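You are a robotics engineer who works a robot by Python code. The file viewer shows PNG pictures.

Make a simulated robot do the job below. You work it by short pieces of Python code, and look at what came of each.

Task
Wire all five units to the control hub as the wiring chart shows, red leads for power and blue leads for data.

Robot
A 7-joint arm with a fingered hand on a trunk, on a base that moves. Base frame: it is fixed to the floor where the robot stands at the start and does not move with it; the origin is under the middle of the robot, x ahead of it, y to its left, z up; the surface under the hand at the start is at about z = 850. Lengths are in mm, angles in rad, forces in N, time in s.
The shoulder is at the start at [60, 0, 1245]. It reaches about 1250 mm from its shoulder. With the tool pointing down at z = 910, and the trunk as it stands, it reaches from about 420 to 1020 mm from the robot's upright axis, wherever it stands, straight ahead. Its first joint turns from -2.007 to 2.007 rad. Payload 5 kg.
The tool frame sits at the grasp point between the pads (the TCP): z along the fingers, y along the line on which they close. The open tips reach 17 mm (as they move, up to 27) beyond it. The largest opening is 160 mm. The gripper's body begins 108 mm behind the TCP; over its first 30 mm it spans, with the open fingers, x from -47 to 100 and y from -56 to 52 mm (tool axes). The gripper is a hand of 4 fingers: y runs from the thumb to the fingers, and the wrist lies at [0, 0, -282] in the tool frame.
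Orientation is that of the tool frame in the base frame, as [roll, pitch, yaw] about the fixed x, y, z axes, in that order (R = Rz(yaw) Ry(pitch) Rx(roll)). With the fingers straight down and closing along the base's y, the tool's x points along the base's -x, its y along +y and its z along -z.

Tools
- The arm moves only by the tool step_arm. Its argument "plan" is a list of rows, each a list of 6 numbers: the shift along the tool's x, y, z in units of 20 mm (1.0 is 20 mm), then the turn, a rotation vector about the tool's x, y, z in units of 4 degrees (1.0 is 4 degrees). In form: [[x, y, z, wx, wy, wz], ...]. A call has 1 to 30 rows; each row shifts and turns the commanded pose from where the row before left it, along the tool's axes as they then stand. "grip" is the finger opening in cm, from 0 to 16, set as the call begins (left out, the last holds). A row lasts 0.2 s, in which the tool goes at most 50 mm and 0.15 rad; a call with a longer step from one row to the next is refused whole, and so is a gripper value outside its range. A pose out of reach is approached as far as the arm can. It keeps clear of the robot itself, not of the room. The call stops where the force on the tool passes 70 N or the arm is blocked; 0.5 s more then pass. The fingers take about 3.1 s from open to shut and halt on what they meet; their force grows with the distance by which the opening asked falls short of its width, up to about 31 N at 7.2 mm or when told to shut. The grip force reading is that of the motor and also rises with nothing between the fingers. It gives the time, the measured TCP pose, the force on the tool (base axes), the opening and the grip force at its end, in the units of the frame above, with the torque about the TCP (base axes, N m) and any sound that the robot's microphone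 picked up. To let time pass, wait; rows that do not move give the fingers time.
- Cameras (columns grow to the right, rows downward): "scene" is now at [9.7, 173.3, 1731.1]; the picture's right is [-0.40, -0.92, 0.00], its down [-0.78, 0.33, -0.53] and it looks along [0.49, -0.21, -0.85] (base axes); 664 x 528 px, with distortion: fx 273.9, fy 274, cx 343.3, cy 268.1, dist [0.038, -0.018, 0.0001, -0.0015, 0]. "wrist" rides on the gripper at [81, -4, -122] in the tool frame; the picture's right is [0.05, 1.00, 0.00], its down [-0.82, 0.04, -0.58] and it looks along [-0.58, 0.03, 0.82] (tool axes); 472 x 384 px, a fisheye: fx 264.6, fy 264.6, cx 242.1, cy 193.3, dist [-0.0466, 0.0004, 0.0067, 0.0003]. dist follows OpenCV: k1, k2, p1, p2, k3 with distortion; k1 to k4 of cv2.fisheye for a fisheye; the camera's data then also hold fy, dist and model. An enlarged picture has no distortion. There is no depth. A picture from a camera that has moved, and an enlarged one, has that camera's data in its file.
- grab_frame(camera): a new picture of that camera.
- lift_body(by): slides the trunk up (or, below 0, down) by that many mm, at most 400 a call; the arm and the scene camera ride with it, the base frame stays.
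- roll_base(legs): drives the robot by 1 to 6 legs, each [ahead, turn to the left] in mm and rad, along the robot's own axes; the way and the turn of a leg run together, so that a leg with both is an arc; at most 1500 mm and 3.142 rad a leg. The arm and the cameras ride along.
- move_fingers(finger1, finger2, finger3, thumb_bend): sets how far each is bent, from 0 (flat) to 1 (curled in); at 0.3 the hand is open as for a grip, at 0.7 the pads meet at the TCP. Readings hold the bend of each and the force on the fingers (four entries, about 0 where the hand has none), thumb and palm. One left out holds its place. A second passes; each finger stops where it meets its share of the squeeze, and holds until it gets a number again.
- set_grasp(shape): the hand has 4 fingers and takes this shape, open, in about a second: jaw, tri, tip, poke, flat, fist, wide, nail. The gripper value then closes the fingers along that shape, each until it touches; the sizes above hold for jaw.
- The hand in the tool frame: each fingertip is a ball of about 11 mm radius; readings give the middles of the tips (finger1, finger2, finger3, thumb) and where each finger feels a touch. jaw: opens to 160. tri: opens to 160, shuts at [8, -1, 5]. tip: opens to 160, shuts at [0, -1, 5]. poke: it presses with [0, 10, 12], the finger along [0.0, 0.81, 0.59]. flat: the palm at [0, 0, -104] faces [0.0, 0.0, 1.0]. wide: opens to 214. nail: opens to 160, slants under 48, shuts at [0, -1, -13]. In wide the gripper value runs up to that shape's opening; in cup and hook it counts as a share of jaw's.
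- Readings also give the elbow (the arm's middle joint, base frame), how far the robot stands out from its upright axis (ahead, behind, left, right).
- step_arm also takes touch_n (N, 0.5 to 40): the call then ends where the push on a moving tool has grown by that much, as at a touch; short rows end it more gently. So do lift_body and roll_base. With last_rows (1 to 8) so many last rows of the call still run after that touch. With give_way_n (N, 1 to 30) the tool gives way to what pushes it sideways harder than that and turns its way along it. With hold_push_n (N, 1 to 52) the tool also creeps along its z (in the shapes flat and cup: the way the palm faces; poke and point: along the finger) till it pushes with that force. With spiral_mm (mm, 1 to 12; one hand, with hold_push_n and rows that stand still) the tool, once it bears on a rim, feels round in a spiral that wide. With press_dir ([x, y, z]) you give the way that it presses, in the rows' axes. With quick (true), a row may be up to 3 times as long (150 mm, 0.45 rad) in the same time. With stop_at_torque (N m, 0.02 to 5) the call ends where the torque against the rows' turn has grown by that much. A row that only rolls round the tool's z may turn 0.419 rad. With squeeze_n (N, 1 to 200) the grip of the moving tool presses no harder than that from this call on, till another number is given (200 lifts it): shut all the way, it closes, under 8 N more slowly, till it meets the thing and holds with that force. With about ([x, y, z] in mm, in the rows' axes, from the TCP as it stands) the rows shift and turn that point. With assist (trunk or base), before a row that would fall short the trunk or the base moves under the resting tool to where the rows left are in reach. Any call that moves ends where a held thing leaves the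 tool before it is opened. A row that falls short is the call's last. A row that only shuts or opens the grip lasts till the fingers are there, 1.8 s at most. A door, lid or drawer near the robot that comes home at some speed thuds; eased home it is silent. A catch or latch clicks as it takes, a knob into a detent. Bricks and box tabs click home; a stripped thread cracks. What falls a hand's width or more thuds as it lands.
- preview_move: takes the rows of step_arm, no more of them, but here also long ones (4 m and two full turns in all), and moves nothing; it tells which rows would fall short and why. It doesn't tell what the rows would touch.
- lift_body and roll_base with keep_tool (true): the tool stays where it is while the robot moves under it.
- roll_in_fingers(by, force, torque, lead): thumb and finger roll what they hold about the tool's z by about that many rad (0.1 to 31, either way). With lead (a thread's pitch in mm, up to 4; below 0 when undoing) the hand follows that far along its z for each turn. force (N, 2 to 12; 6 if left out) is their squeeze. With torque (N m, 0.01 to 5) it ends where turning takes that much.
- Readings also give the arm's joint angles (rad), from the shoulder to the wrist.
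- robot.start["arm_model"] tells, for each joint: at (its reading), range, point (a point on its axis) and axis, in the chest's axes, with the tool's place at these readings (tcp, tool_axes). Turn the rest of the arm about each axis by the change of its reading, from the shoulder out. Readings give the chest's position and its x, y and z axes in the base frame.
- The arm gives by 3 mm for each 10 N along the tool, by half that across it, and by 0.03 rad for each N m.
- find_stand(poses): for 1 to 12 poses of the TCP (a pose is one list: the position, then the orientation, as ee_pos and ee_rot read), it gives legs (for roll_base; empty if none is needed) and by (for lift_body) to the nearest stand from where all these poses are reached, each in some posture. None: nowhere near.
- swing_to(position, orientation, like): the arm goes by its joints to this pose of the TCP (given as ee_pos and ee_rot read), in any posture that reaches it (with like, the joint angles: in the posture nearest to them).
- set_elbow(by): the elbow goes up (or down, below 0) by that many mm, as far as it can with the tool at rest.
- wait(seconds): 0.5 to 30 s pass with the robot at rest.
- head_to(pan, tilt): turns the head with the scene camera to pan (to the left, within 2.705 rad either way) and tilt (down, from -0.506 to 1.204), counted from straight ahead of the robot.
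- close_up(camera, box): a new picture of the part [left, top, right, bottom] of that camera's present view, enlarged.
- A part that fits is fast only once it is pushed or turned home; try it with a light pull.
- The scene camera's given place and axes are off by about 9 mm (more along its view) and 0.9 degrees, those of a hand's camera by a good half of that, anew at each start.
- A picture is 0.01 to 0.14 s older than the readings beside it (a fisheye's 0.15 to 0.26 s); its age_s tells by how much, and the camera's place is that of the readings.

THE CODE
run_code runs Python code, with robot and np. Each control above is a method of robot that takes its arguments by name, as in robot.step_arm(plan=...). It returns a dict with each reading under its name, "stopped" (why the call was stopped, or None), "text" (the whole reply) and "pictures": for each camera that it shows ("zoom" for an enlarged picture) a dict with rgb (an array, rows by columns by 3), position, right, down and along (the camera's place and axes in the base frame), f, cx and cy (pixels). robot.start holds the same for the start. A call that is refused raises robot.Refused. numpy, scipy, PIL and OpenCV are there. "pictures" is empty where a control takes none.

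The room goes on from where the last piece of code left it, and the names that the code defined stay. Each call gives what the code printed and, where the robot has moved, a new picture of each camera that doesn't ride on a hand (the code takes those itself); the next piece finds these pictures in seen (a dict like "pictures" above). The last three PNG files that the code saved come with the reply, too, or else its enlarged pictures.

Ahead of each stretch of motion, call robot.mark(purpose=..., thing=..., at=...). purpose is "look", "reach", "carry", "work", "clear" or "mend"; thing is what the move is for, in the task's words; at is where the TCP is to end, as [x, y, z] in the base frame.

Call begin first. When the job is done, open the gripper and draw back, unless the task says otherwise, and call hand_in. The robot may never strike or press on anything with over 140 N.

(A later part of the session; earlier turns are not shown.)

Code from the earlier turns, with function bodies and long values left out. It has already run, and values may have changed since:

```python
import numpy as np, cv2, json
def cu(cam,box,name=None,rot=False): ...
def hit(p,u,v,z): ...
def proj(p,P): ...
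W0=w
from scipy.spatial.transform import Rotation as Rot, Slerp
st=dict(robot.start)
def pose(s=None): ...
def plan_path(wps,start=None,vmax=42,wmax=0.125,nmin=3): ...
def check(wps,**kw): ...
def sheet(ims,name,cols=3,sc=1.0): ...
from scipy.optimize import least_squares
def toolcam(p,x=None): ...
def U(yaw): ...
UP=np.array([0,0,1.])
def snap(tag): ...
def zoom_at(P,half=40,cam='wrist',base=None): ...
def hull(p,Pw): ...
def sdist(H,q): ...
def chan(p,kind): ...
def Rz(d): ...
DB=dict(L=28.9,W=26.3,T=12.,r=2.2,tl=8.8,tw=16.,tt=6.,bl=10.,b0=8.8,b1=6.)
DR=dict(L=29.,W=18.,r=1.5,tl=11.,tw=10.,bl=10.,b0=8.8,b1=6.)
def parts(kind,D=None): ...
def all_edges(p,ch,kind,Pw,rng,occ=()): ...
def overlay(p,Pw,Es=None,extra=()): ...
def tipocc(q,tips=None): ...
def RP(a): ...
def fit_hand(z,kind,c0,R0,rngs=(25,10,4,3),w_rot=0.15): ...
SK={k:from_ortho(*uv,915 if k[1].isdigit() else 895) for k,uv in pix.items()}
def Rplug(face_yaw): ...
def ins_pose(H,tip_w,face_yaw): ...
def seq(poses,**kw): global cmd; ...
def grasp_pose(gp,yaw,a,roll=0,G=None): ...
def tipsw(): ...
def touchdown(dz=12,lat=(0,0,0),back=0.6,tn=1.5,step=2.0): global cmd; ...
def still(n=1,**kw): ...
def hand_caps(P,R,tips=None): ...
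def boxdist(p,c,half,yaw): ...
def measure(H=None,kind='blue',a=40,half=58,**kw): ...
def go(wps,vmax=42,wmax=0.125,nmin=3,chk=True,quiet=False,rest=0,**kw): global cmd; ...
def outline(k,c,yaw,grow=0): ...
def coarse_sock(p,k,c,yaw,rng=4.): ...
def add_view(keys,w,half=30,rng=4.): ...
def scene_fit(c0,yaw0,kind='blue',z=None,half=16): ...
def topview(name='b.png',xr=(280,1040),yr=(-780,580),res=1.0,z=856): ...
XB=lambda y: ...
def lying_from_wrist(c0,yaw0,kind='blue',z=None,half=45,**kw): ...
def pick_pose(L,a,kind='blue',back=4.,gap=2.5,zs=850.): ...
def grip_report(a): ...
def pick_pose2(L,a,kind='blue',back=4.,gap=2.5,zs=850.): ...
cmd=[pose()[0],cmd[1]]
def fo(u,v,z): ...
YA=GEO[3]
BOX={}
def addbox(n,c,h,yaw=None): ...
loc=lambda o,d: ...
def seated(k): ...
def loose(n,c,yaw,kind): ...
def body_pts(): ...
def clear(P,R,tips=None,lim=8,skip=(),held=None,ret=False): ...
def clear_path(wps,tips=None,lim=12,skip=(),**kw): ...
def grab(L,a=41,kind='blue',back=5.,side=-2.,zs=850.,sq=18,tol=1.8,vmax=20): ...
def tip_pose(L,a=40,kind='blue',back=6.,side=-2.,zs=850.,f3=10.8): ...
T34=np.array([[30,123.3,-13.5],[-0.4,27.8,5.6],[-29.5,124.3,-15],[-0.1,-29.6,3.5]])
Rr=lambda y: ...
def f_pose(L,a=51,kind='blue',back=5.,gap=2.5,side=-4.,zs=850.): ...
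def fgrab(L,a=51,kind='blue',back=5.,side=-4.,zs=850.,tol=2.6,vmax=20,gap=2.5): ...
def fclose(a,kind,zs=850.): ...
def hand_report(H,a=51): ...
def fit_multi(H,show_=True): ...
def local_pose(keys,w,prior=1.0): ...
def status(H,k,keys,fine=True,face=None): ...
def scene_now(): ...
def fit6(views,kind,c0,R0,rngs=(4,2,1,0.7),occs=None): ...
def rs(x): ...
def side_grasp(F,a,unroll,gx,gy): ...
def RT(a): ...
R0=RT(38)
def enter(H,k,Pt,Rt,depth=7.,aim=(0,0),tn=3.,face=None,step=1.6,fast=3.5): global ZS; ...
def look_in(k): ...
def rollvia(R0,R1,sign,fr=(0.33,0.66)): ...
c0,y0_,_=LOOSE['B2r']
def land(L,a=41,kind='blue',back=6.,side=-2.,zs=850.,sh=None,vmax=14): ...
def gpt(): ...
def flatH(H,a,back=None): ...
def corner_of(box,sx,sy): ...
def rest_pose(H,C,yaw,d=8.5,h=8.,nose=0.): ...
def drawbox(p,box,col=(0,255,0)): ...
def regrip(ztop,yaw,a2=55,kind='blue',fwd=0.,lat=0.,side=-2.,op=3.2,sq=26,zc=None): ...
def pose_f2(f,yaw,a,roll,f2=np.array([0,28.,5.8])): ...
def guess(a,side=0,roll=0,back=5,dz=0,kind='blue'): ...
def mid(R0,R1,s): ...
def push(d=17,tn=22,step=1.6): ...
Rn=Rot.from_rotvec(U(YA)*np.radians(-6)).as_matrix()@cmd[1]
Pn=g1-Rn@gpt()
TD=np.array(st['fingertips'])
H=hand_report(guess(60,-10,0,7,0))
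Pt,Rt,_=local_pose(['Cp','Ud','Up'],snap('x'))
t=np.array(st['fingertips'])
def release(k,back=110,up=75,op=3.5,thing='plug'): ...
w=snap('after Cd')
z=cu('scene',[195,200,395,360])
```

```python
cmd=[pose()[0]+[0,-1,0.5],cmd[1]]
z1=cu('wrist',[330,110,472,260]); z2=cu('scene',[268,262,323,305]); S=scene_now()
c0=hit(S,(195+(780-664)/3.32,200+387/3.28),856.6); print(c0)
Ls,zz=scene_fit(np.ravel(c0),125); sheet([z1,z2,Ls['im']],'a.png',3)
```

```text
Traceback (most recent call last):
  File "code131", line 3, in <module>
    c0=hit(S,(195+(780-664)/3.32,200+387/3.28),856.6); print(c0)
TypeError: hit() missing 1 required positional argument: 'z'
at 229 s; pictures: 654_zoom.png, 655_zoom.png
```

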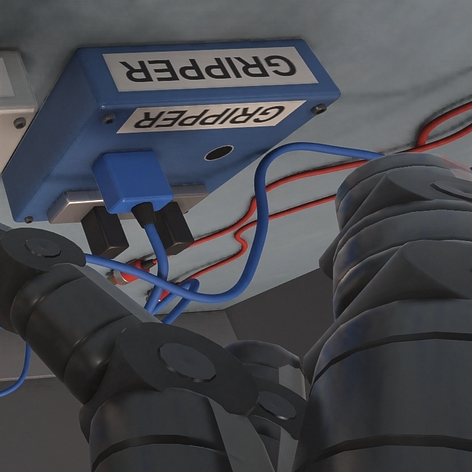

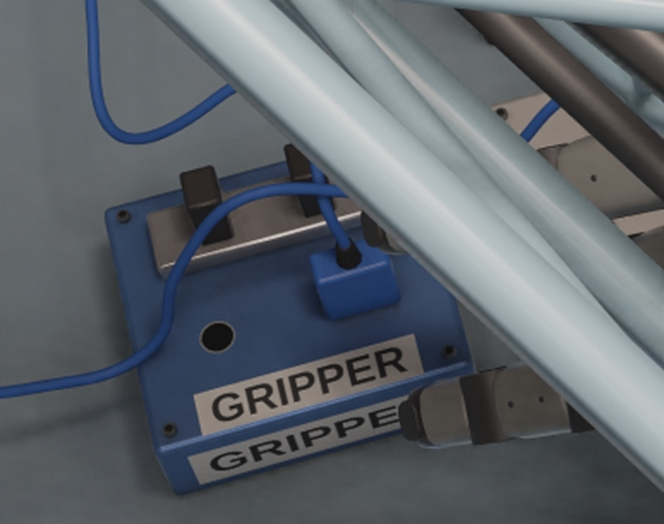

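```python
S=scene_now(); c0=hit(S,195+(780-664)/3.32,200+387/3.28,856.6); print(c0)
Ls,zz=scene_fit(np.ravel(c0),125); sheet([Ls['im']],'a.png',1)
print([(j['range']) for j in robot.start['arm_model']['joints']] if isinstance(robot.start['arm_model'],dict) and 'joints' in robot.start['arm_model'] else robot.start['arm_model'])
def hover_pick(c,yaw,a=41,kind='blue',back=6.,side=-2.,h=26):
    L=dict(c=np.array(c,float),yaw=yaw,off=np.zeros(3)); Pg,Rg=tip_pose(L,a,kind,back,side,850.); return Pg+h*UP-Rg[:,2]*6,Rg
P1,R1=hover_pick(Ls['c'],Ls['yaw'])
wps=[(np.array([497,130,1000.]),mid(cmd[1],R1,0.3)),(np.array([545,340,985.]),mid(cmd[1],R1,0.8)),(P1,R1)]
BOX.pop('looseB2l',None); print(check(wps),clear_path(wps,T34))
```

```text
[571.19 438.17 856.6 ]
blue [571.06 438.66 856.6 ] 102.4 0.43 128
{'at': [0.20438, 0.281, 0.18082, 1.91323, -0.06091, 0.9526, -1.56608], 'range': [[-1.95477, 1.95477], [-0.31416, 2.70526], [-2.56563, 2.56563], [0.03491, 2.56563], [-2.86234, 2.86234], [-2.00713, 2.00713], [-3.00197, 3.00197]], 'point': [[59.9, -0.1, -99.9], [59.9, -0.1, 0.1], [100.6, -8.5, 144.0], [237.0, -28.9, 467.9], [382.2, -30.8, 417.6], [637.5, -29.5, 236.0], [637.6, -29.5, 166.0]], 'axis': [[0.0001, 0.0001, -1.0], [0.203, 0.9792, 0.0001], [0.2715, -0.0563, 0.9608], [0.0305, 0.9983, 0.0499], [0.8149, 0.004, -0.5795], [-0.0047, 1.0, 0.0003], [0.0, 0.0003, -1.0]], 'slides': [False, False, False, False, False, False, False], 'tcp': [637.6, -29.5, -45.7], 'tool_axes': [[-1.0, 0.0, 0.0], [0.0, 1.0, 0.0003], [0.0, 0.0003, -1.0]]}
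every row is in reach {}
at 229 s; pictures: scene, a.png
```

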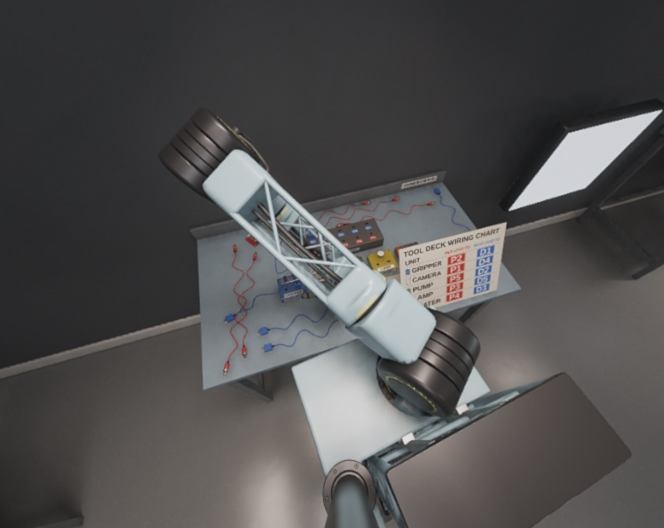

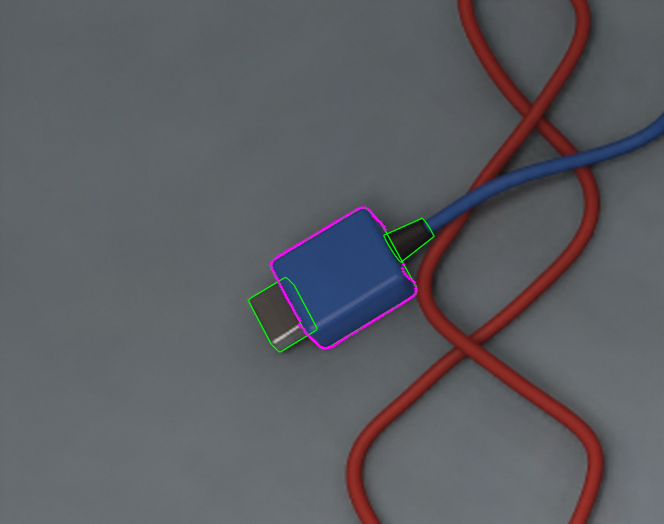

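```python
robot.mark(purpose='reach',thing='free plug of the CAMERA blue lead',at=[float(v) for v in P1])
r=go(wps,rest=1)
L=lying_from_wrist(Ls['c'],Ls['yaw'],'blue'); sheet([L['w'],L['im']],'a.png',2)
```

```text
t 232.9 stop None pos [574.3, 427.1, 901.6] F [0.0, 0.3, 0.6] T [-0.02, 0.02, -0.01] q [0.194, 1.4, 0.761, 1.805, -0.272, 0.148, 0.106]
   bend [0.01, 0.61, 0.02, 0.61] ff [0.0, 0.0, 0.1, 0.1, 0.1, 0.0] tips [-0.5, 27.6, 5.7] [-0.3, -30.2, 3.4] err [0.52 1.04 2.07] [ 0.21 -0.07  0.3 ]
   >> joints allow a turn about the tool's z of: [4.189, -4.014]
blue [571.66 439.45 856.6 ] 102.3 rms 0.25 128 cam-cmd [0.33 2.21 2.98] read-cmd [0.52 1.04 2.07]
at 233 s; pictures: scene, a.png
```

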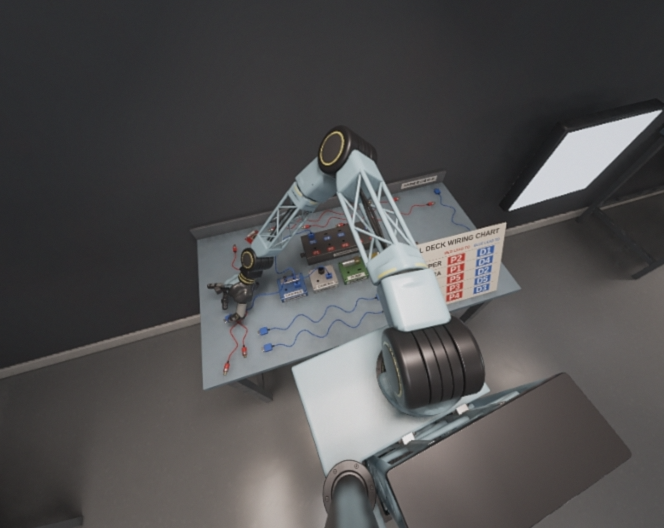

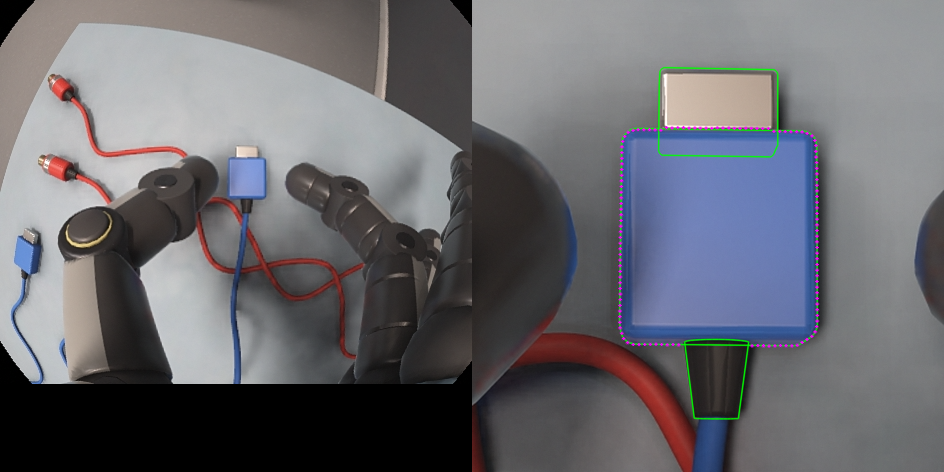

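```python
dz=land(L,41,'blue',5.5,-6.)
if dz is not None and dz<2.5:
    r=still(1,grip=0,squeeze_n=8); grip_report(41); print((tipsw()-[0,0,850])[:,2],r['opening'])
    H=measure(guess(41,-4,0,5.5,9)); sheet([snap('B2l closed'),H['im']],'a.png',2)
```

```text
clearance {}
t 234.1 stop None pos [573.7, 430.6, 874.5] F [0.4, -0.6, 0.6] T [0.03, -0.01, -0.02] q [0.176, 1.436, 0.733, 1.803, -0.255, 0.058, 0.127]
   bend [0.01, 0.61, 0.02, 0.61] ff [0.0, 0.0, 0.1, 0.1, 0.1, 0.1] tips [-0.5, 27.6, 5.7] [-0.3, -30.2, 3.4] err [0.52 1.62 2.  ] [0.14 0.03 0.01]
   >> joints allow a turn about the tool's z of: [4.363, -4.189]
t 236.1 stop None pos [574.1, 430.1, 870.0] F [0.8, 0.0, 1.0] T [-0.03, 0.01, -0.01] q [0.175, 1.445, 0.731, 1.796, -0.257, 0.058, 0.124]
   bend [0.01, 0.61, 0.02, 0.62] ff [0.0, 0.0, 0.0, 0.1, 1.0, 0.0] tips [-0.5, 27.6, 5.7] [-0.3, -30.2, 3.4] err [0. 0. 0.] [0.05 0.24 0.08]
   >> touch: [-, -, -, [-8.1, -34.0, 19.6]]
   >> joints allow a turn about the tool's z of: [4.363, -4.189]
   >> a touch in row 5; it went on from row 6
height over plan 1.0 [50.96 15.41 12.19 17.2 ]
t 237.6 stop None pos [573.1, 430.2, 869.3] F [0.26, -0.06, 1.32] T [-0.06, -0.33, -0.02] q [0.173, 1.442, 0.728, 1.801, -0.258, 0.047, 0.122]
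   bend [0.11, 0.65, 0.07, 0.65] ff [0.1, 3.6, 2.3, 0.0, 3.5, 0.0] tips [-0.2, 22.2, 6.3] [1.0, -22.0, 4.2] err [-1.   0.1 -0.7] [ 0.06 -0.28  0.09]
   >> touch: [-, [-2.4, 13.6, 7.0], [-35.7, 118.7, -3.1], [-1.0, -12.1, 5.9]]
   >> joints allow a turn about the tool's z of: [4.363, -4.189]
contacts/tilt [([-2.4, 13.6, 7.0], 13.4), ([-1.0, -12.1, 5.9], 14.1)] forces 3.6 3.5 span 44.2
[44.9  14.64  8.88 16.56] 22.4
in hand: c [-4.02  1.27 14.74] tip [12.3  -1.14 30.77] pitch a 44.5 side -6.0 roll 1.1 rms 0.76 [77, 24, 29]
   grip in plug frame [-3.44  0.92  9.86]
at 238 s; pictures: scene, a.png
```

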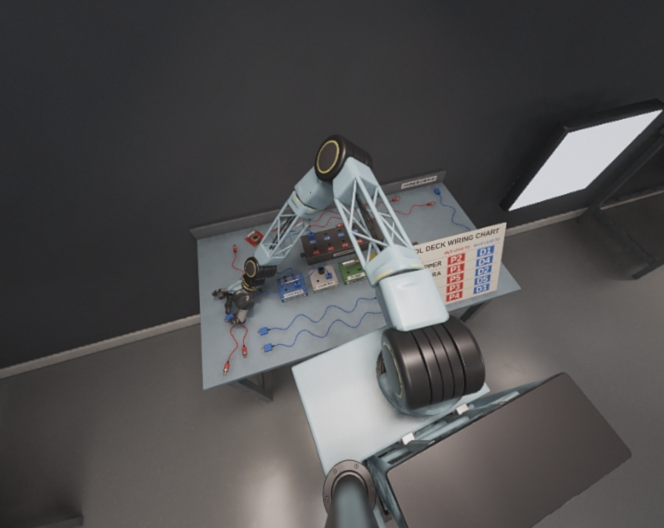

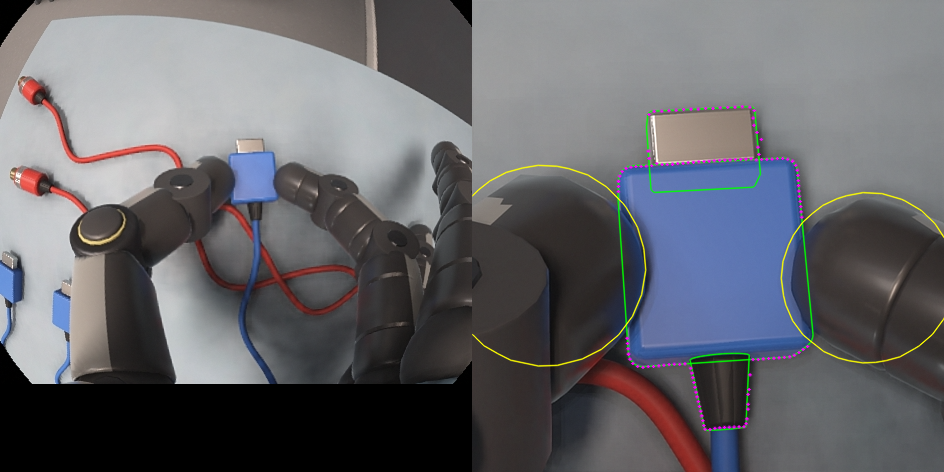

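```python
Hn=guess(41.5,-6,0,4.5,8.8)
Pn,Rn=ins_pose(Hn,SK['D4']+20*UP,YA+180); R0=cmd[1]
TD=np.array(st['fingertips']); TD[0]=[30,95,4]; TD[2]=[-30,95,4]
wps=[(cmd[0]+[1,-8,80],R0),(np.array([600,280,1130.]),mid(R0,Rn,0.2)),(np.array([675,40,1195.]),mid(R0,Rn,0.55)),(Pn+[-8,25,110],mid(R0,Rn,0.93)),(Pn,Rn)]
print(check(wps),clear_path(wps,TD),len(plan_path(wps))); print('4mm in',clear(Pn-24*UP,Rn,TD))
robot.mark(purpose='carry',thing='blue lead plug of the CAMERA to hub socket D4',at=[float(v) for v in Pn])
r=go(wps,rest=2); grip_report(41)
if r['finger forces'][1]>1:
    H,Pt,Rt=status(H,'D4',['D4','P4','P3','D3','P5','D5'])
else: sheet([snap('x')],'a.png',1)
```

```text
Traceback (most recent call last):
  File "code135", line 2, in <module>
    Pn,Rn=ins_pose(Hn,SK['D4']+20*UP,YA+180); R0=cmd[1]
          ~~~~~~~~^^^^^^^^^^^^^^^^^^^^^^^^^^
  File "code31", line 5, in ins_pose
    R=Rplug(face_yaw)@H['R'].T; return np.array(tip_w)-R@H['tip'],R
                                                         ~^^^^^^^
KeyError: 'tip'
at 238 s; pictures: none, as the robot has not moved
```

```python
def guess(a,side=0,roll=0,back=5,dz=0,kind='blue'):
    R=RP(a)@Rot.from_euler('zx',[-side,-roll],degrees=True).as_matrix(); D=DB if kind=='blue' else DR
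    c=gpt()+R@[back,0,-dz]; return dict(kind=kind,R=R,c=c,tip=c+R[:,0]*(D['L']/2+D['tl']))
Hn=guess(41.5,-6,0,4.5,8.8)
Pn,Rn=ins_pose(Hn,SK['D4']+20*UP,YA+180); R0=cmd[1]
TD=np.array(st['fingertips']); TD[0]=[30,95,4]; TD[2]=[-30,95,4]
wps=[(cmd[0]+[1,-8,80],R0),(np.array([600,280,1130.]),mid(R0,Rn,0.2)),(np.array([675,40,1195.]),mid(R0,Rn,0.55)),(Pn+[-8,25,110],mid(R0,Rn,0.93)),(Pn,Rn)]
print(check(wps),clear_path(wps,TD),len(plan_path(wps))); print('4mm in',clear(Pn-24*UP,Rn,TD))
robot.mark(purpose='carry',thing='blue lead plug of the CAMERA to hub socket D4',at=[float(v) for v in Pn])
r=go(wps,rest=2); grip_report(41)
if r['finger forces'][1]>1:
    H,Pt,Rt=status(H,'D4',['D4','P4','P3','D3','P5','D5'])
else: sheet([snap('x')],'a.png',1)
```

```text
every row is in reach {'f3/table': (5.7, '1/24')} 24
4mm in {'f1/hub': 1.4}
t 243.8 stop None pos [741.9, -185.7, 959.9] F [0.21, -0.31, -0.18] T [-0.04, 0.02, 0.05] q [0.028, 1.112, -0.374, 2.073, -0.435, -0.967, -1.028]
   bend [0.19, 0.65, 0.19, 0.65] ff [0.1, 3.0, 0.1, 0.0, 3.1, 0.0] tips [-0.2, 22.2, 6.3] [-0.3, -21.0, 3.9] err [-2.77  1.15 -2.54] [ 0.3   0.07 -0.14]
   >> touch: [-, [-2.4, 14.9, 8.5], -, [-2.2, -11.8, 8.3]]
   >> joints allow a turn about the tool's z of: [5.236, -2.967]
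contacts/tilt [([-2.4, 14.9, 8.5], 4.5), ([-2.2, -11.8, 8.3], 2.7)] forces 3.0 3.1 span 43.2
in hand: c [-4.24  1.76 16.39] tip [12.8  -0.11 31.72] pitch a 42.0 side -4.7 roll -0.2 rms 0.72 [77, 26, 35]
   grip in plug frame [-4.54  0.68 11.06]
fine: c [-4.3   1.76 16.56] tip [12.52 -0.09 32.13] a 42.8 side -4.6 roll -0.1 med 0.38 grip [-4.7   1.52 11.17]
D4 [-1.49 -2.24  0.  ] 0.2 60 2.24 True
P4 [-0.82 -2.1   0.  ] 0.4 37 1.53 False
P3 [-1.   -2.67  0.  ] 0.25 60 2.47 True
D3 [-1.73 -2.92  0.  ] 0.23 60 2.38 True
P5 [-0.76 -1.83  0.  ] 0.36 60 2.5 True
D5 none
TIP-SOCKET (hub axes) [ 0.05  2.47 19.65] axis deg [1.35 1.6 ] face 173.7 true-cmd [-3.2   1.   -1.02]
at 244 s; pictures: scene, a.png
```

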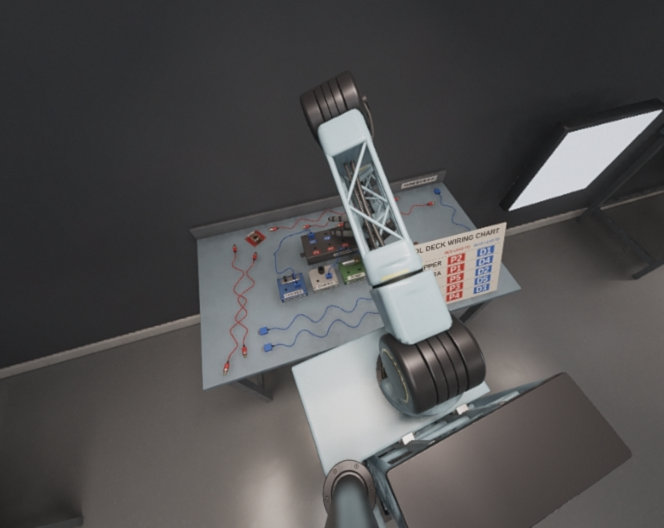

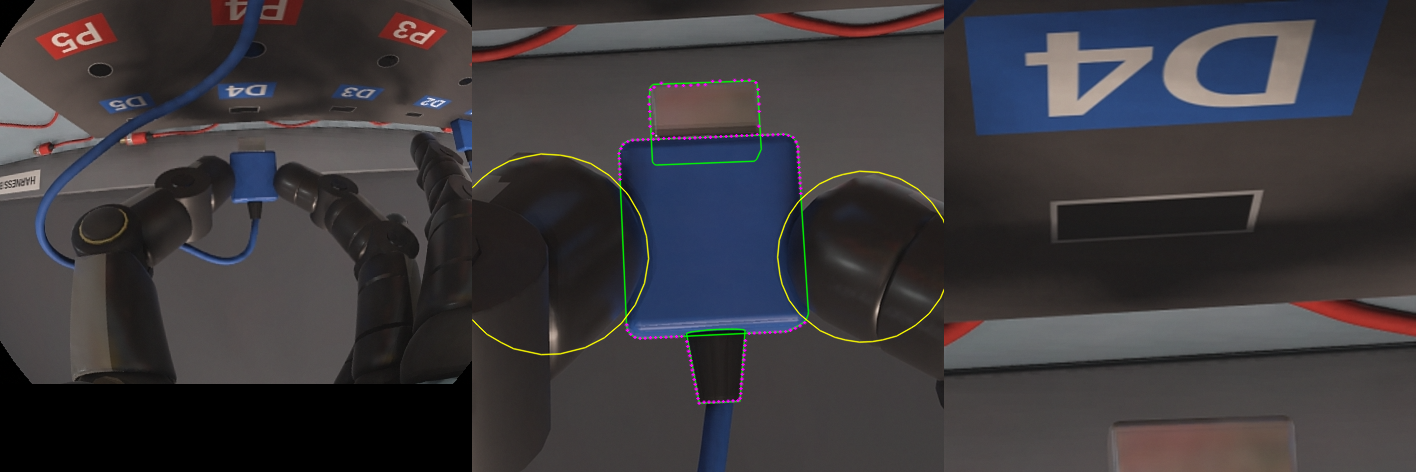

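```python
robot.mark(purpose='work',thing='blue lead plug into hub socket D4',at=[float(v) for v in cmd[0]-UP*24])
r=enter(H,'D4',Pt,Rt,depth=4.5,aim=(0.4,0),tn=1.5,step=1.0,fast=4.5); grip_report(41)
look_in('D4')
```

```text
t 246.4 stop stopped in row 11: the force on the tool changed by as much as was asked; the commanded pose now lies on the row's line, as far along as the tool got pos [742.9, -188.2, 939.2] F [-0.5, 0.4, 0.9] T [-0.02, 0.0, 0.02] q [0.014, 1.15, -0.377, 2.046, -0.407, -0.948, -1.044]
   bend [0.18, 0.65, 0.17, 0.65] ff [0.0, 3.0, 0.1, 0.1, 3.1, 0.0] tips [-0.2, 22.2, 6.3] [-0.3, -21.0, 3.9] err [0. 0. 0.] [ 0.12 -0.22 -0.25]
   >> touch: [-, [-1.8, 14.8, 7.7], -, [-2.1, -11.5, 7.8]]
   >> joints allow a turn about the tool's z of: [5.236, -2.793]
   >> stopped in row 11: the force on the tool changed by as much as was asked; the commanded pose now lies on the row's line, as far along as the tool got
depth about 1.5
contacts/tilt [([-1.8, 14.8, 7.7], 2.7), ([-2.1, -11.5, 7.8], 3.1)] forces 3.0 3.1 span 43.2
at 246 s; pictures: scene, a.png
```

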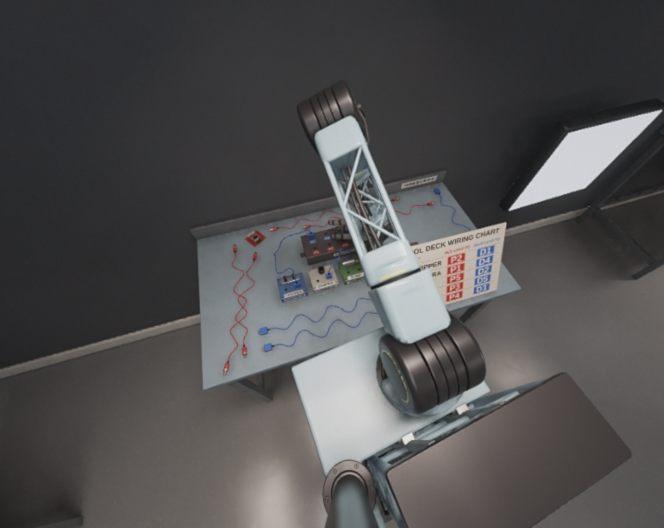

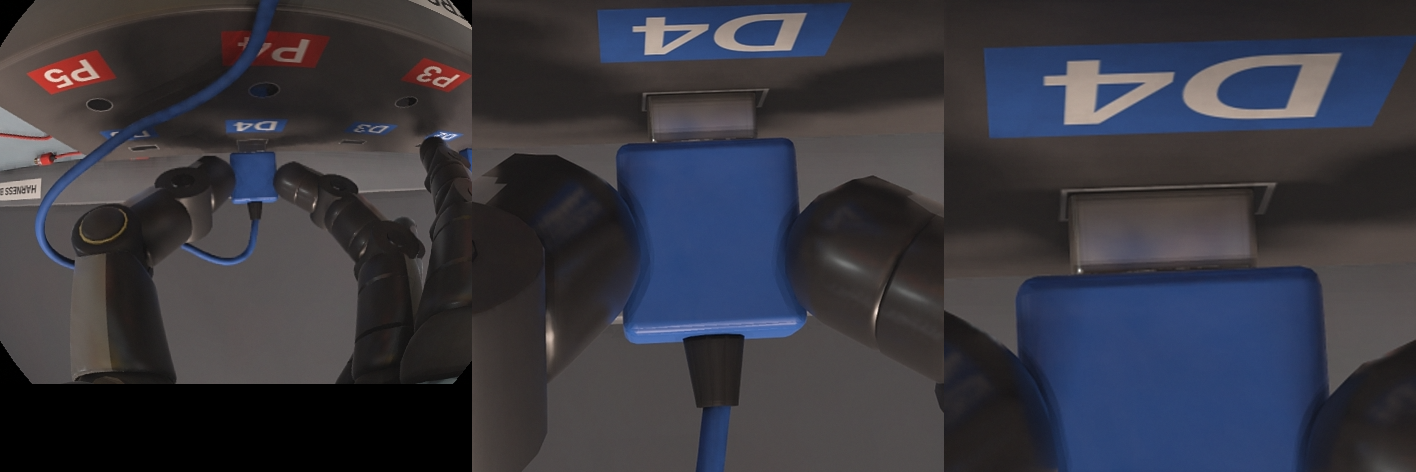

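```python
P0=cmd[0]+0.4*U(YA+90); z0=pose()[0][2]
r=seq([(P0-UP*x,cmd[1]) for x in (0.6,1.4,2.2,3.0,3.8,4.5)],touch_n=3.5); grip_report(41); print(z0-r['ee_pos'][2])
look_in('D4')
```

```text
t 247.9 stop stopped in row 5: the force on the tool changed by as much as was asked; the commanded pose now lies on the row's line, as far along as the tool got pos [745.3, -189.3, 938.4] F [0.3, 0.6, 1.4] T [-0.01, 0.0, 0.0] q [0.014, 1.152, -0.377, 2.042, -0.407, -0.948, -1.044]
   bend [0.25, 0.65, 0.25, 0.66] ff [0.1, 5.1, 0.0, 0.0, 4.9, 0.1] tips [0.0, 21.1, 6.5] [-0.3, -21.0, 3.9] err [0. 0. 0.] [ 0.12 -0.22 -0.25]
   >> touch: [-, [-2.1, 15.1, 8.0], -, [-2.9, -10.6, 8.8]]
   >> joints allow a turn about the tool's z of: [5.236, -2.793]
   >> stopped in row 5: the force on the tool changed by as much as was asked; the commanded pose now lies on the row's line, as far along as the tool got
contacts/tilt [([-2.1, 15.1, 8.0], -0.5), ([-2.9, -10.6, 8.8], 2.8)] forces 5.1 4.9 span 42.1
0.8000000000000682
at 248 s; pictures: scene, a.png
```

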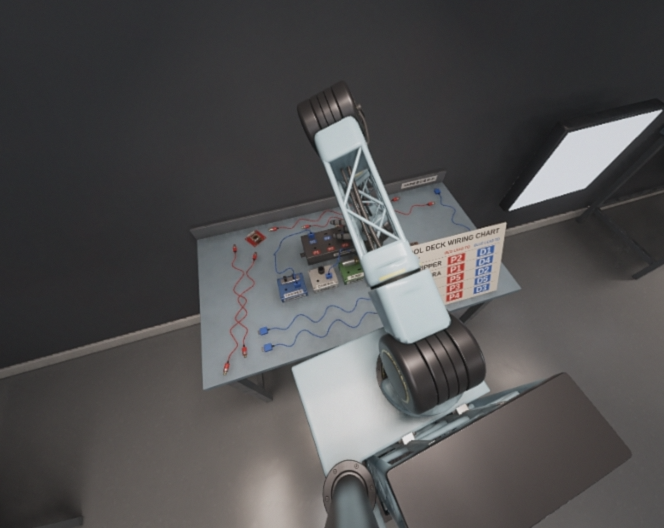

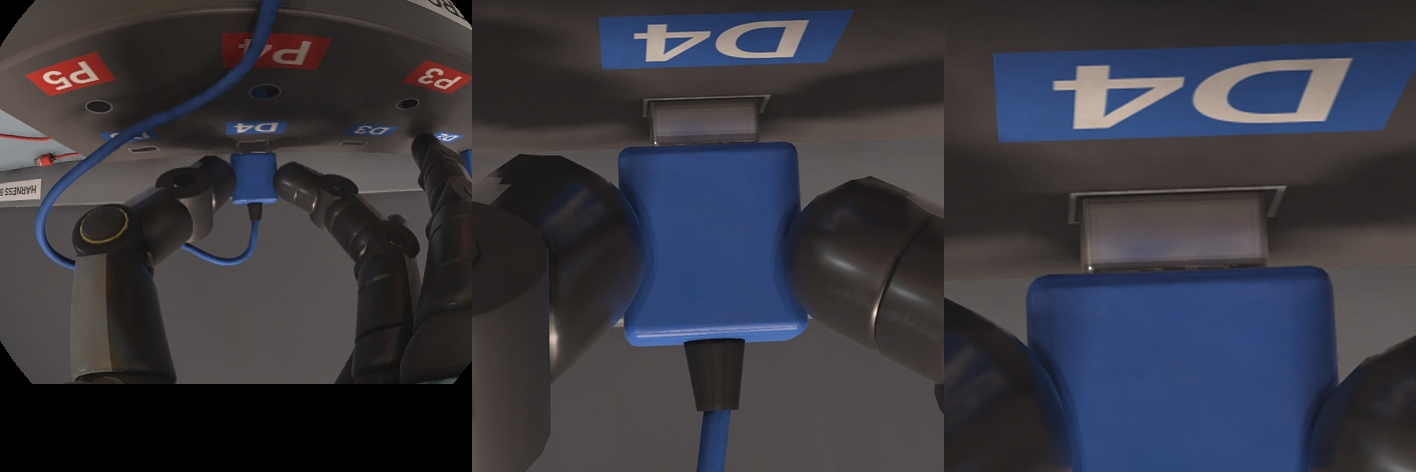

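```python
z0=pose()[0][2]; P0=cmd[0].copy()
r=seq([(P0-UP*x,cmd[1]) for x in (0.8,1.6,3,5,7,9,11,13,15,17,19)],touch_n=24,grip=0,squeeze_n=18); grip_report(41); print(z0-r['ee_pos'][2])
look_in('D4')
```

```text
t 250.5 stop stopped in row 11: the force on the tool changed by as much as was asked; the commanded pose now lies on the row's line, as far along as the tool got pos [742.3, -188.5, 931.6] F [-3.3, 1.1, 4.7] T [0.28, 0.0, -0.1] q [0.044, 1.166, -0.36, 2.035, -0.431, -0.974, -1.014]
   bend [0.26, 0.69, 0.27, 0.68] ff [2.6, 10.8, 0.0, 0.1, 14.1, 0.0] tips [0.4, 15.4, 4.3] [1.0, -12.7, 0.7] err [0. 0. 0.] [ 2.75 -0.94 -0.75]
   >> touch: [[36.7, 93.6, 9.8], [-2.1, 11.9, 16.0], -, [-6.2, -13.9, 14.9]]
   >> joints allow a turn about the tool's z of: [5.061, -2.793]
   >> stopped in row 11: the force on the tool changed by as much as was asked; the commanded pose now lies on the row's line, as far along as the tool got
contacts/tilt [([-2.1, 11.9, 16.0], 30.9), ([-6.2, -13.9, 14.9], 15.7)] forces 10.8 14.1 span 28.1
6.7999999999999545
at 251 s; pictures: scene, a.png
```

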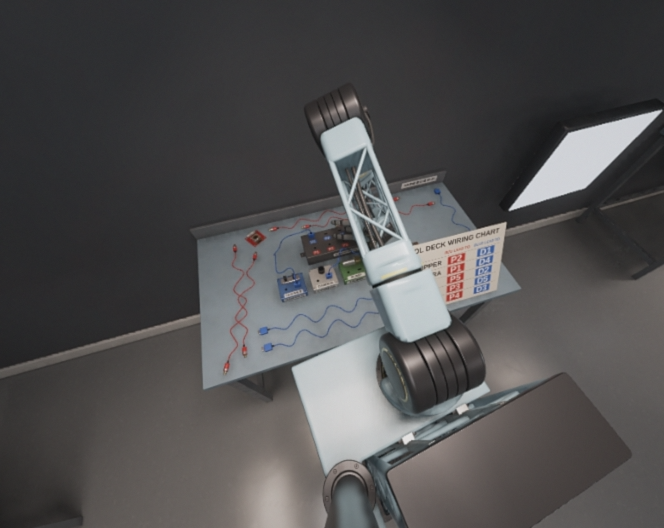

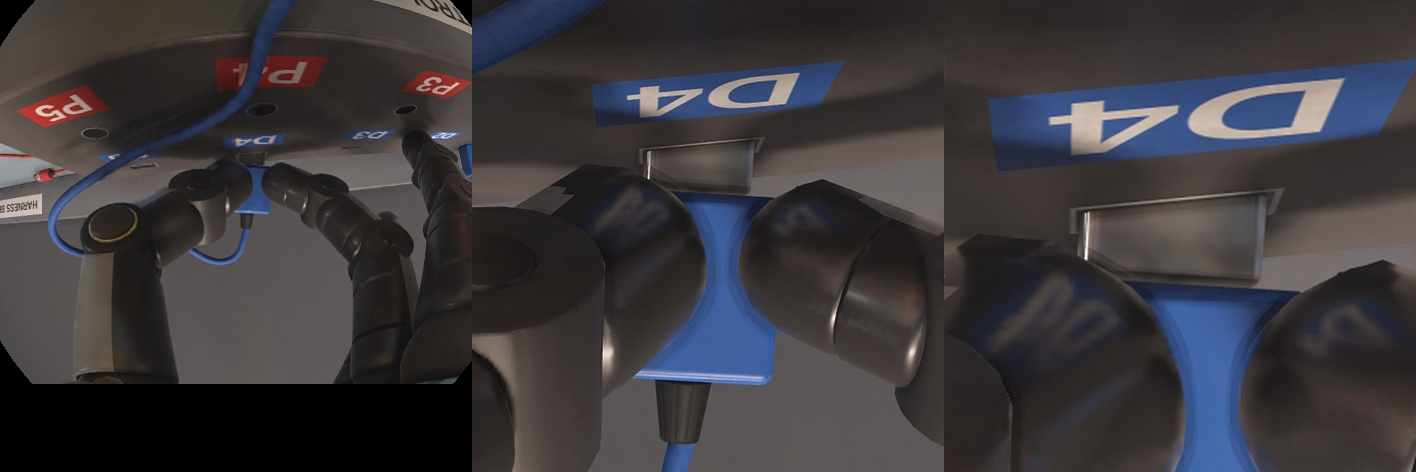

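```python
robot.mark(purpose='mend',thing='blue lead plug at hub socket D4',at=[float(v) for v in cmd[0]])
cmd=[pose()[0],pose()[1]]
r=still(1,squeeze_n=9); grip_report(41)
w=snap('D4 tipped'); zw=cu('wrist',[195,135,305,240]); S=scene_now(); zs=zoom_at(SK['D4']+15*UP,14,'scene',base=S); sheet([w,zw,zs],'a.png',3)
```

```text
t 251.2 stop None pos [742.3, -188.6, 931.7] F [-2.59, 2.03, 3.91] T [0.31, 0.01, -0.16] q [0.044, 1.166, -0.36, 2.035, -0.431, -0.972, -1.014]
   bend [0.26, 0.69, 0.27, 0.68] ff [2.5, 6.0, 0.1, 0.0, 8.9, 0.0] tips [0.4, 15.4, 4.3] [1.0, -12.7, 0.7] err [ 0.  -0.1  0.1] [-0.01  0.12  0.07]
   >> touch: [[37.1, 94.8, 9.8], [-2.1, 11.7, 15.2], -, [-5.9, -13.1, 14.2]]
   >> joints allow a turn about the tool's z of: [5.061, -2.793]
contacts/tilt [([-2.1, 11.7, 15.2], 30.2), ([-5.9, -13.1, 14.2], 15.3)] forces 6.0 8.9 span 28.1
at 251 s; pictures: scene, a.png
```

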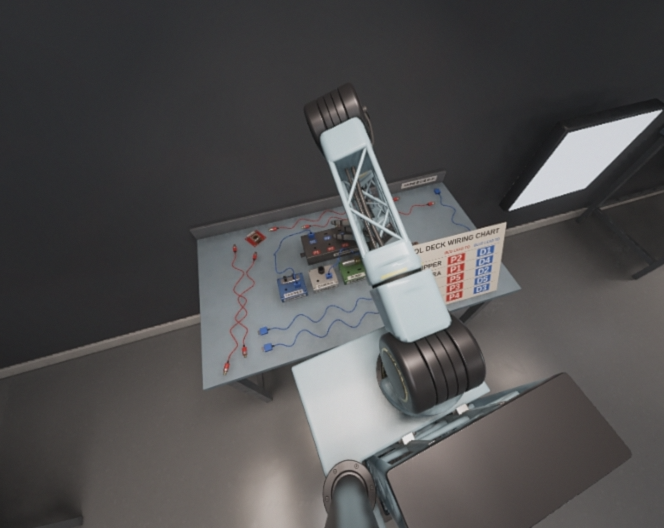

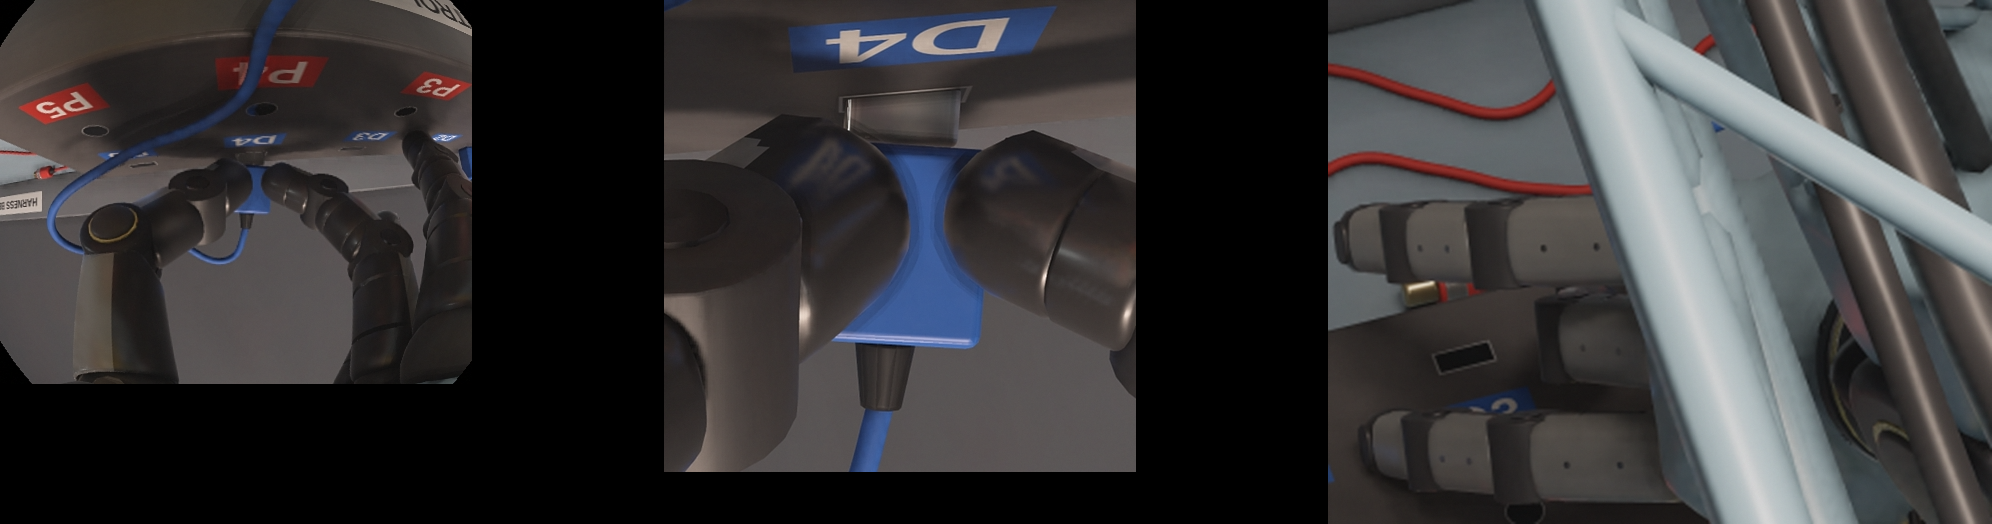

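```python
Pt,Rt,_=local_pose(['P5','P3','D3','P4'],w); print(Pt-cmd[0])
best=[]
for tw in (8,16,24):
    Rw=Rot.from_rotvec(U(YA+90)*np.radians(tw)).as_matrix()@Rot.from_rotvec(U(YA)*np.radians(10)).as_matrix()@Rplug(YA+180)
    cw=SK['D4']-1.0*UP-Rw[:,0]*23
    Hx=fit_hand(zw,'blue',Rt.T@(cw-Pt),Rt.T@Rw,rngs=(14,7,4,3)); Rw=Rt@Hx['R']
    print('tip',(Pt+Rt@Hx['tip']-SK['D4'])@Rz(YA),'axis',np.degrees(Rw[:,0]@Rz(YA))[:2],'face',np.degrees(np.arctan2(Rw[1,2],Rw[0,2])),'contacts',[Hx['R'].T@(np.array(st['touch'][i])-Hx['c']) for i in (1,3)]); best.append(Hx)
sheet([h['im'] for h in best],'a.png',3); t=np.array(st['fingertips']); print([(Pt+Rt@t[i]-SK['D4'])@Rz(YA) for i in (0,1,3)])
```

```text
P5 [-0.26 -1.07  0.  ] 0.23 60 2.41 True
P3 [ 0.06 -0.07  0.  ] 0.23 60 2.5 True
D3 [ 0.14 -0.47  0.  ] 0.16 60 2.24 True
P4 [-0.1 -0.6  0. ] 0.48 60 1.69 True
[-1.58  0.65  1.13]
in hand: c [-13.12  -0.4   17.67] tip [ 7.03  0.23 28.75] pitch a 28.8 side 1.6 roll 0.7 rms 0.83 [39, 11, 34]
tip [ 0.35  0.33 -2.83] axis [-13.11   8.67] face 174.2704009109652 contacts [array([  8.79, -11.78,   7.61]), array([ 4.3 , 12.9 ,  6.36])]
in hand: c [-13.2   -0.42  17.75] tip [ 7.11  0.16 28.52] pitch a 27.9 side 1.5 roll 1.4 rms 0.86 [39, 12, 33]
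tip [ 0.12  0.26 -2.75] axis [-13.98   8.55] face 173.61740037814738 contacts [array([  8.92, -11.71,   7.74]), array([ 4.47, 12.96,  6.23])]
in hand: c [-13.2   -0.4   17.75] tip [ 7.1   0.21 28.54] pitch a 28.0 side 1.5 roll 1.3 rms 0.90 [38, 12, 34]
tip [ 0.14  0.3  -2.75] axis [-13.94   8.61] face 173.72120876696678 contacts [array([  8.93, -11.69,   7.74]), array([ 4.45, 12.97,  6.27])]
[array([-32.42,  96.12,   8.76]), array([-13.21,  12.83,  20.23]), array([-16.55, -15.26,  18.65])]
at 251 s; pictures: a.png
```

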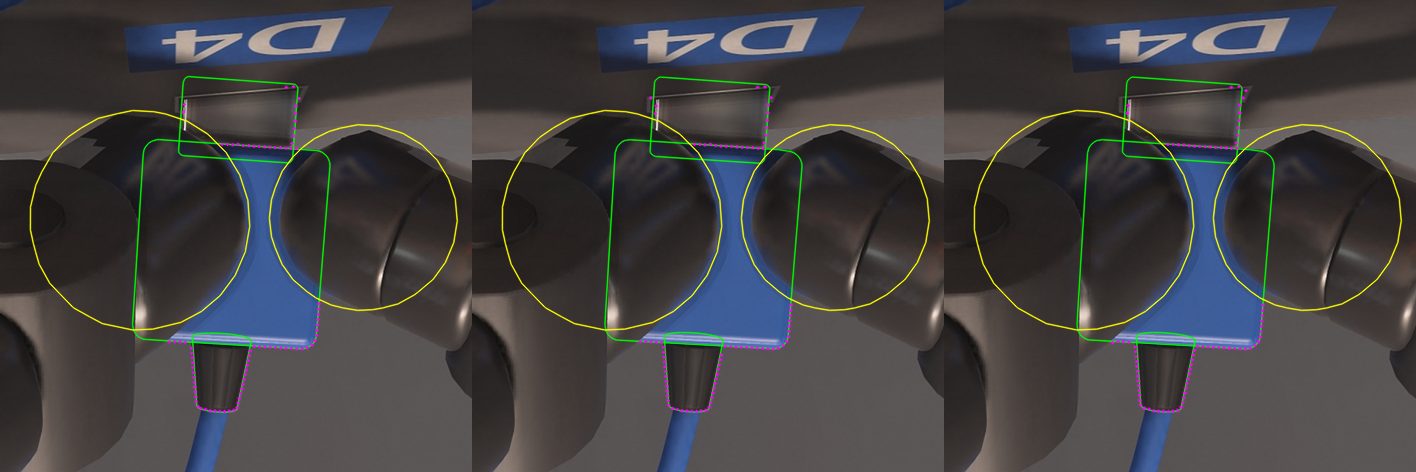

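```python
P0=cmd[0].copy(); R=cmd[1]; hb=lambda x,y,z:Rz(YA)@np.array([x,y,z])
r=seq([(P0+hb(0,0,0.8),R),(P0+hb(2.5,-0.5,3.5),R),(P0+hb(10,-0.8,6.5),R),(P0+hb(17.3,-0.8,7.5),R),(P0+hb(17.3,-0.8,7.5),R)],grip=3.4,squeeze_n=26)
look_in('D4')
```

```text
t 253.6 stop None pos [760.5, -192.2, 938.6] F [-0.3, -0.8, -0.1] T [-0.01, -0.01, -0.03] q [0.035, 1.154, -0.365, 2.004, -0.44, -0.927, -1.004]
   bend [0.02, 0.62, 0.01, 0.62] ff [0.0, 0.0, 0.0, 0.0, 0.0, 0.0] tips [-1.0, 27.5, 6.1] [-0.8, -30.7, 4.5] err [ 1.09 -1.04 -0.5 ] [-0.76  0.31  0.09]
   >> joints allow a turn about the tool's z of: [5.236, -2.793]
at 254 s; pictures: scene, a.png
```

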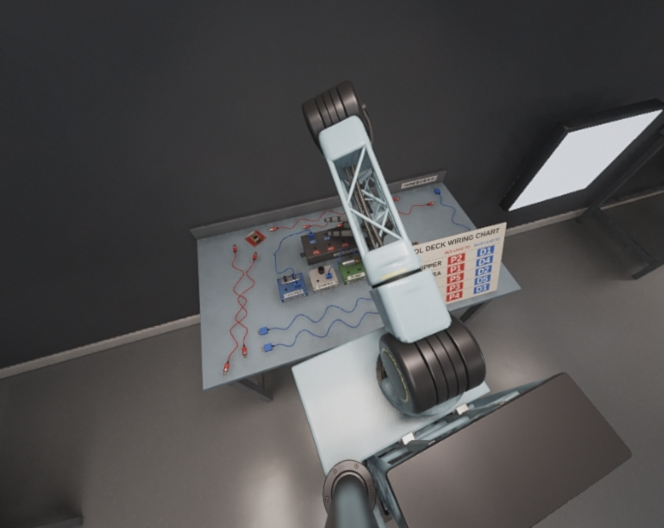

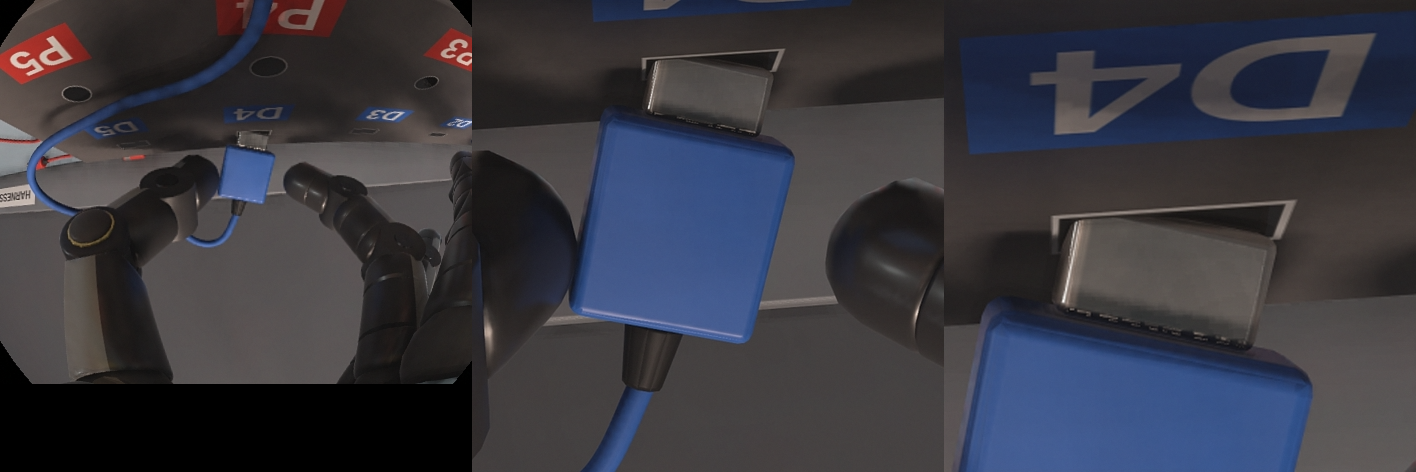

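```python
best=[]
for a_ in (25,15):
    g=guess(a_,12,0,5,3); g['c']+=[0,-4,0]; Hx=hand_report(g); best.append(Hx)
sheet([h['im'] for h in best],'a.png',3)
Pt,Rt,_=local_pose(['P5','P3','D3','P4'],snap('x')); Rw=Rt@Hx['R']
print('tip',(Pt+Rt@Hx['tip']-SK['D4'])@Rz(YA),'axis',np.degrees(Rw[:,0]@Rz(YA))[:2],'face',np.degrees(np.arctan2(Rw[1,2],Rw[0,2])))
```

```text
in hand: c [ 0.33 -3.03 12.11] tip [21.07  1.05 21.17] pitch a 23.6 side 10.2 roll 4.2 rms 1.35 [112, 27, 27]
   grip in plug frame [-3.39 -2.44  5.96]
   balls in plug frame [  1.86 -30.23   7.27] [-8.92 26.92  4.52]
in hand: c [-0.32 -2.97 12.97] tip [20.8   1.05 21.13] pitch a 21.1 side 10.1 roll 5.9 rms 1.45 [117, 28, 32]
   grip in plug frame [-2.87 -1.96  7.2 ]
   balls in plug frame [  2.27 -29.72   9.35] [-8.29 27.36  4.88]
P5 [ 1.2  -2.53  0.  ] 0.3 60 2.5 True
P3 [1.31 1.3  0.  ] 0.27 60 2.29 True
D3 [2.65 0.78 0.  ] 0.35 60 2.11 True
P4 [ 1.28 -0.47  0.  ] 0.31 60 2.46 True
tip [ 4.27  1.06 -1.52] axis [-20.28  16.  ] face 169.62373641583355
at 254 s; pictures: a.png
```

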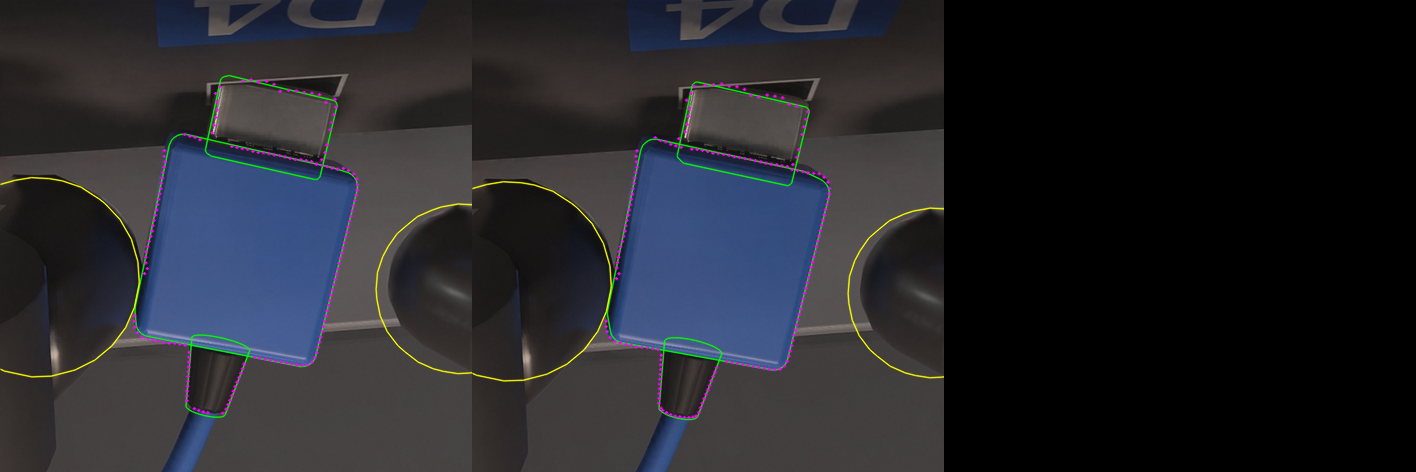

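```python
def fit_body(H,half=58,rngs=(12,6,4,3)):
    kind=H['kind']; c0,R0=H['c'],H['R']; u,v=proj(toolcam(W0),c0)[0]
    z=cu('wrist',[int(u-half),int(v-half),int(u-half)+2*half,int(v-half)+2*half])
    q=toolcam(z); ch=chan(z,kind); PP=parts(kind); occ=tipocc(q); x=np.zeros(6)
    def M(x):
        R=R0@Rot.from_rotvec(np.radians(x[3:])).as_matrix(); return [P_@R.T+c0+x[:3] for P_ in PP],c0+x[:3],R
    for i,rng in enumerate(rngs):
        Es=all_edges(q,ch,kind,M(x)[0],rng,occ); Es[1]=Es[1][:0]
        f=least_squares(lambda x:np.concatenate([sdist(hull(q,P_),E) for P_,E in zip(M(x)[0],Es) if len(E)]+[x[:3]*0.05,x[3:]*0.15]),x,loss='soft_l1',f_scale=0.7); x=f.x
    Pw,c,R=M(x); D=DB if kind=='blue' else DR; tip=c+R[:,0]*(D['L']/2+D['tl']); t=np.array(st['fingertips'])
    print('body: c',c,'a %.1f'%np.degrees(np.arctan2(R[2,0],R[0,0])),'side %.1f'%np.degrees(np.arcsin(R[1,0])),'roll %.1f'%np.degrees(np.arcsin(R[1,2])),'rms %.2f'%f.fun.std(),'balls',R.T@(t[1]-c),R.T@(t[3]-c))
    return dict(c=c,R=R,tip=tip,kind=kind,im=overlay(q,Pw,Es,occ))
def in_socket(H,k,Pt,Rt):
    Rw=Rt@H['R']; t=np.array(st['fingertips'])
    print('tip',(Pt+Rt@H['tip']-SK[k])@Rz(YA),'axis',np.degrees(Rw[:,0]@Rz(YA))[:2],'face %.1f'%np.degrees(np.arctan2(Rw[1,2],Rw[0,2])),'balls',[(Pt+Rt@t[i]-SK[k])@Rz(YA) for i in (1,3)])
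Hx=fit_body(best[0]); in_socket(Hx,'D4',Pt,Rt); sheet([Hx['im']],'a.png',1)
```

```text
body: c [-0.65 -2.93 13.42] a 19.7 side 10.1 roll 6.5 rms 1.02 balls [  2.56 -29.46  10.25] [-7.96 27.58  5.2 ]
tip [ 4.31  1.07 -1.38] axis [-21.54  15.94] face 169.1 balls [array([ 7.99, 24.37, 27.52]), array([  6.26, -33.56,  21.92])]
at 254 s; pictures: a.png
```

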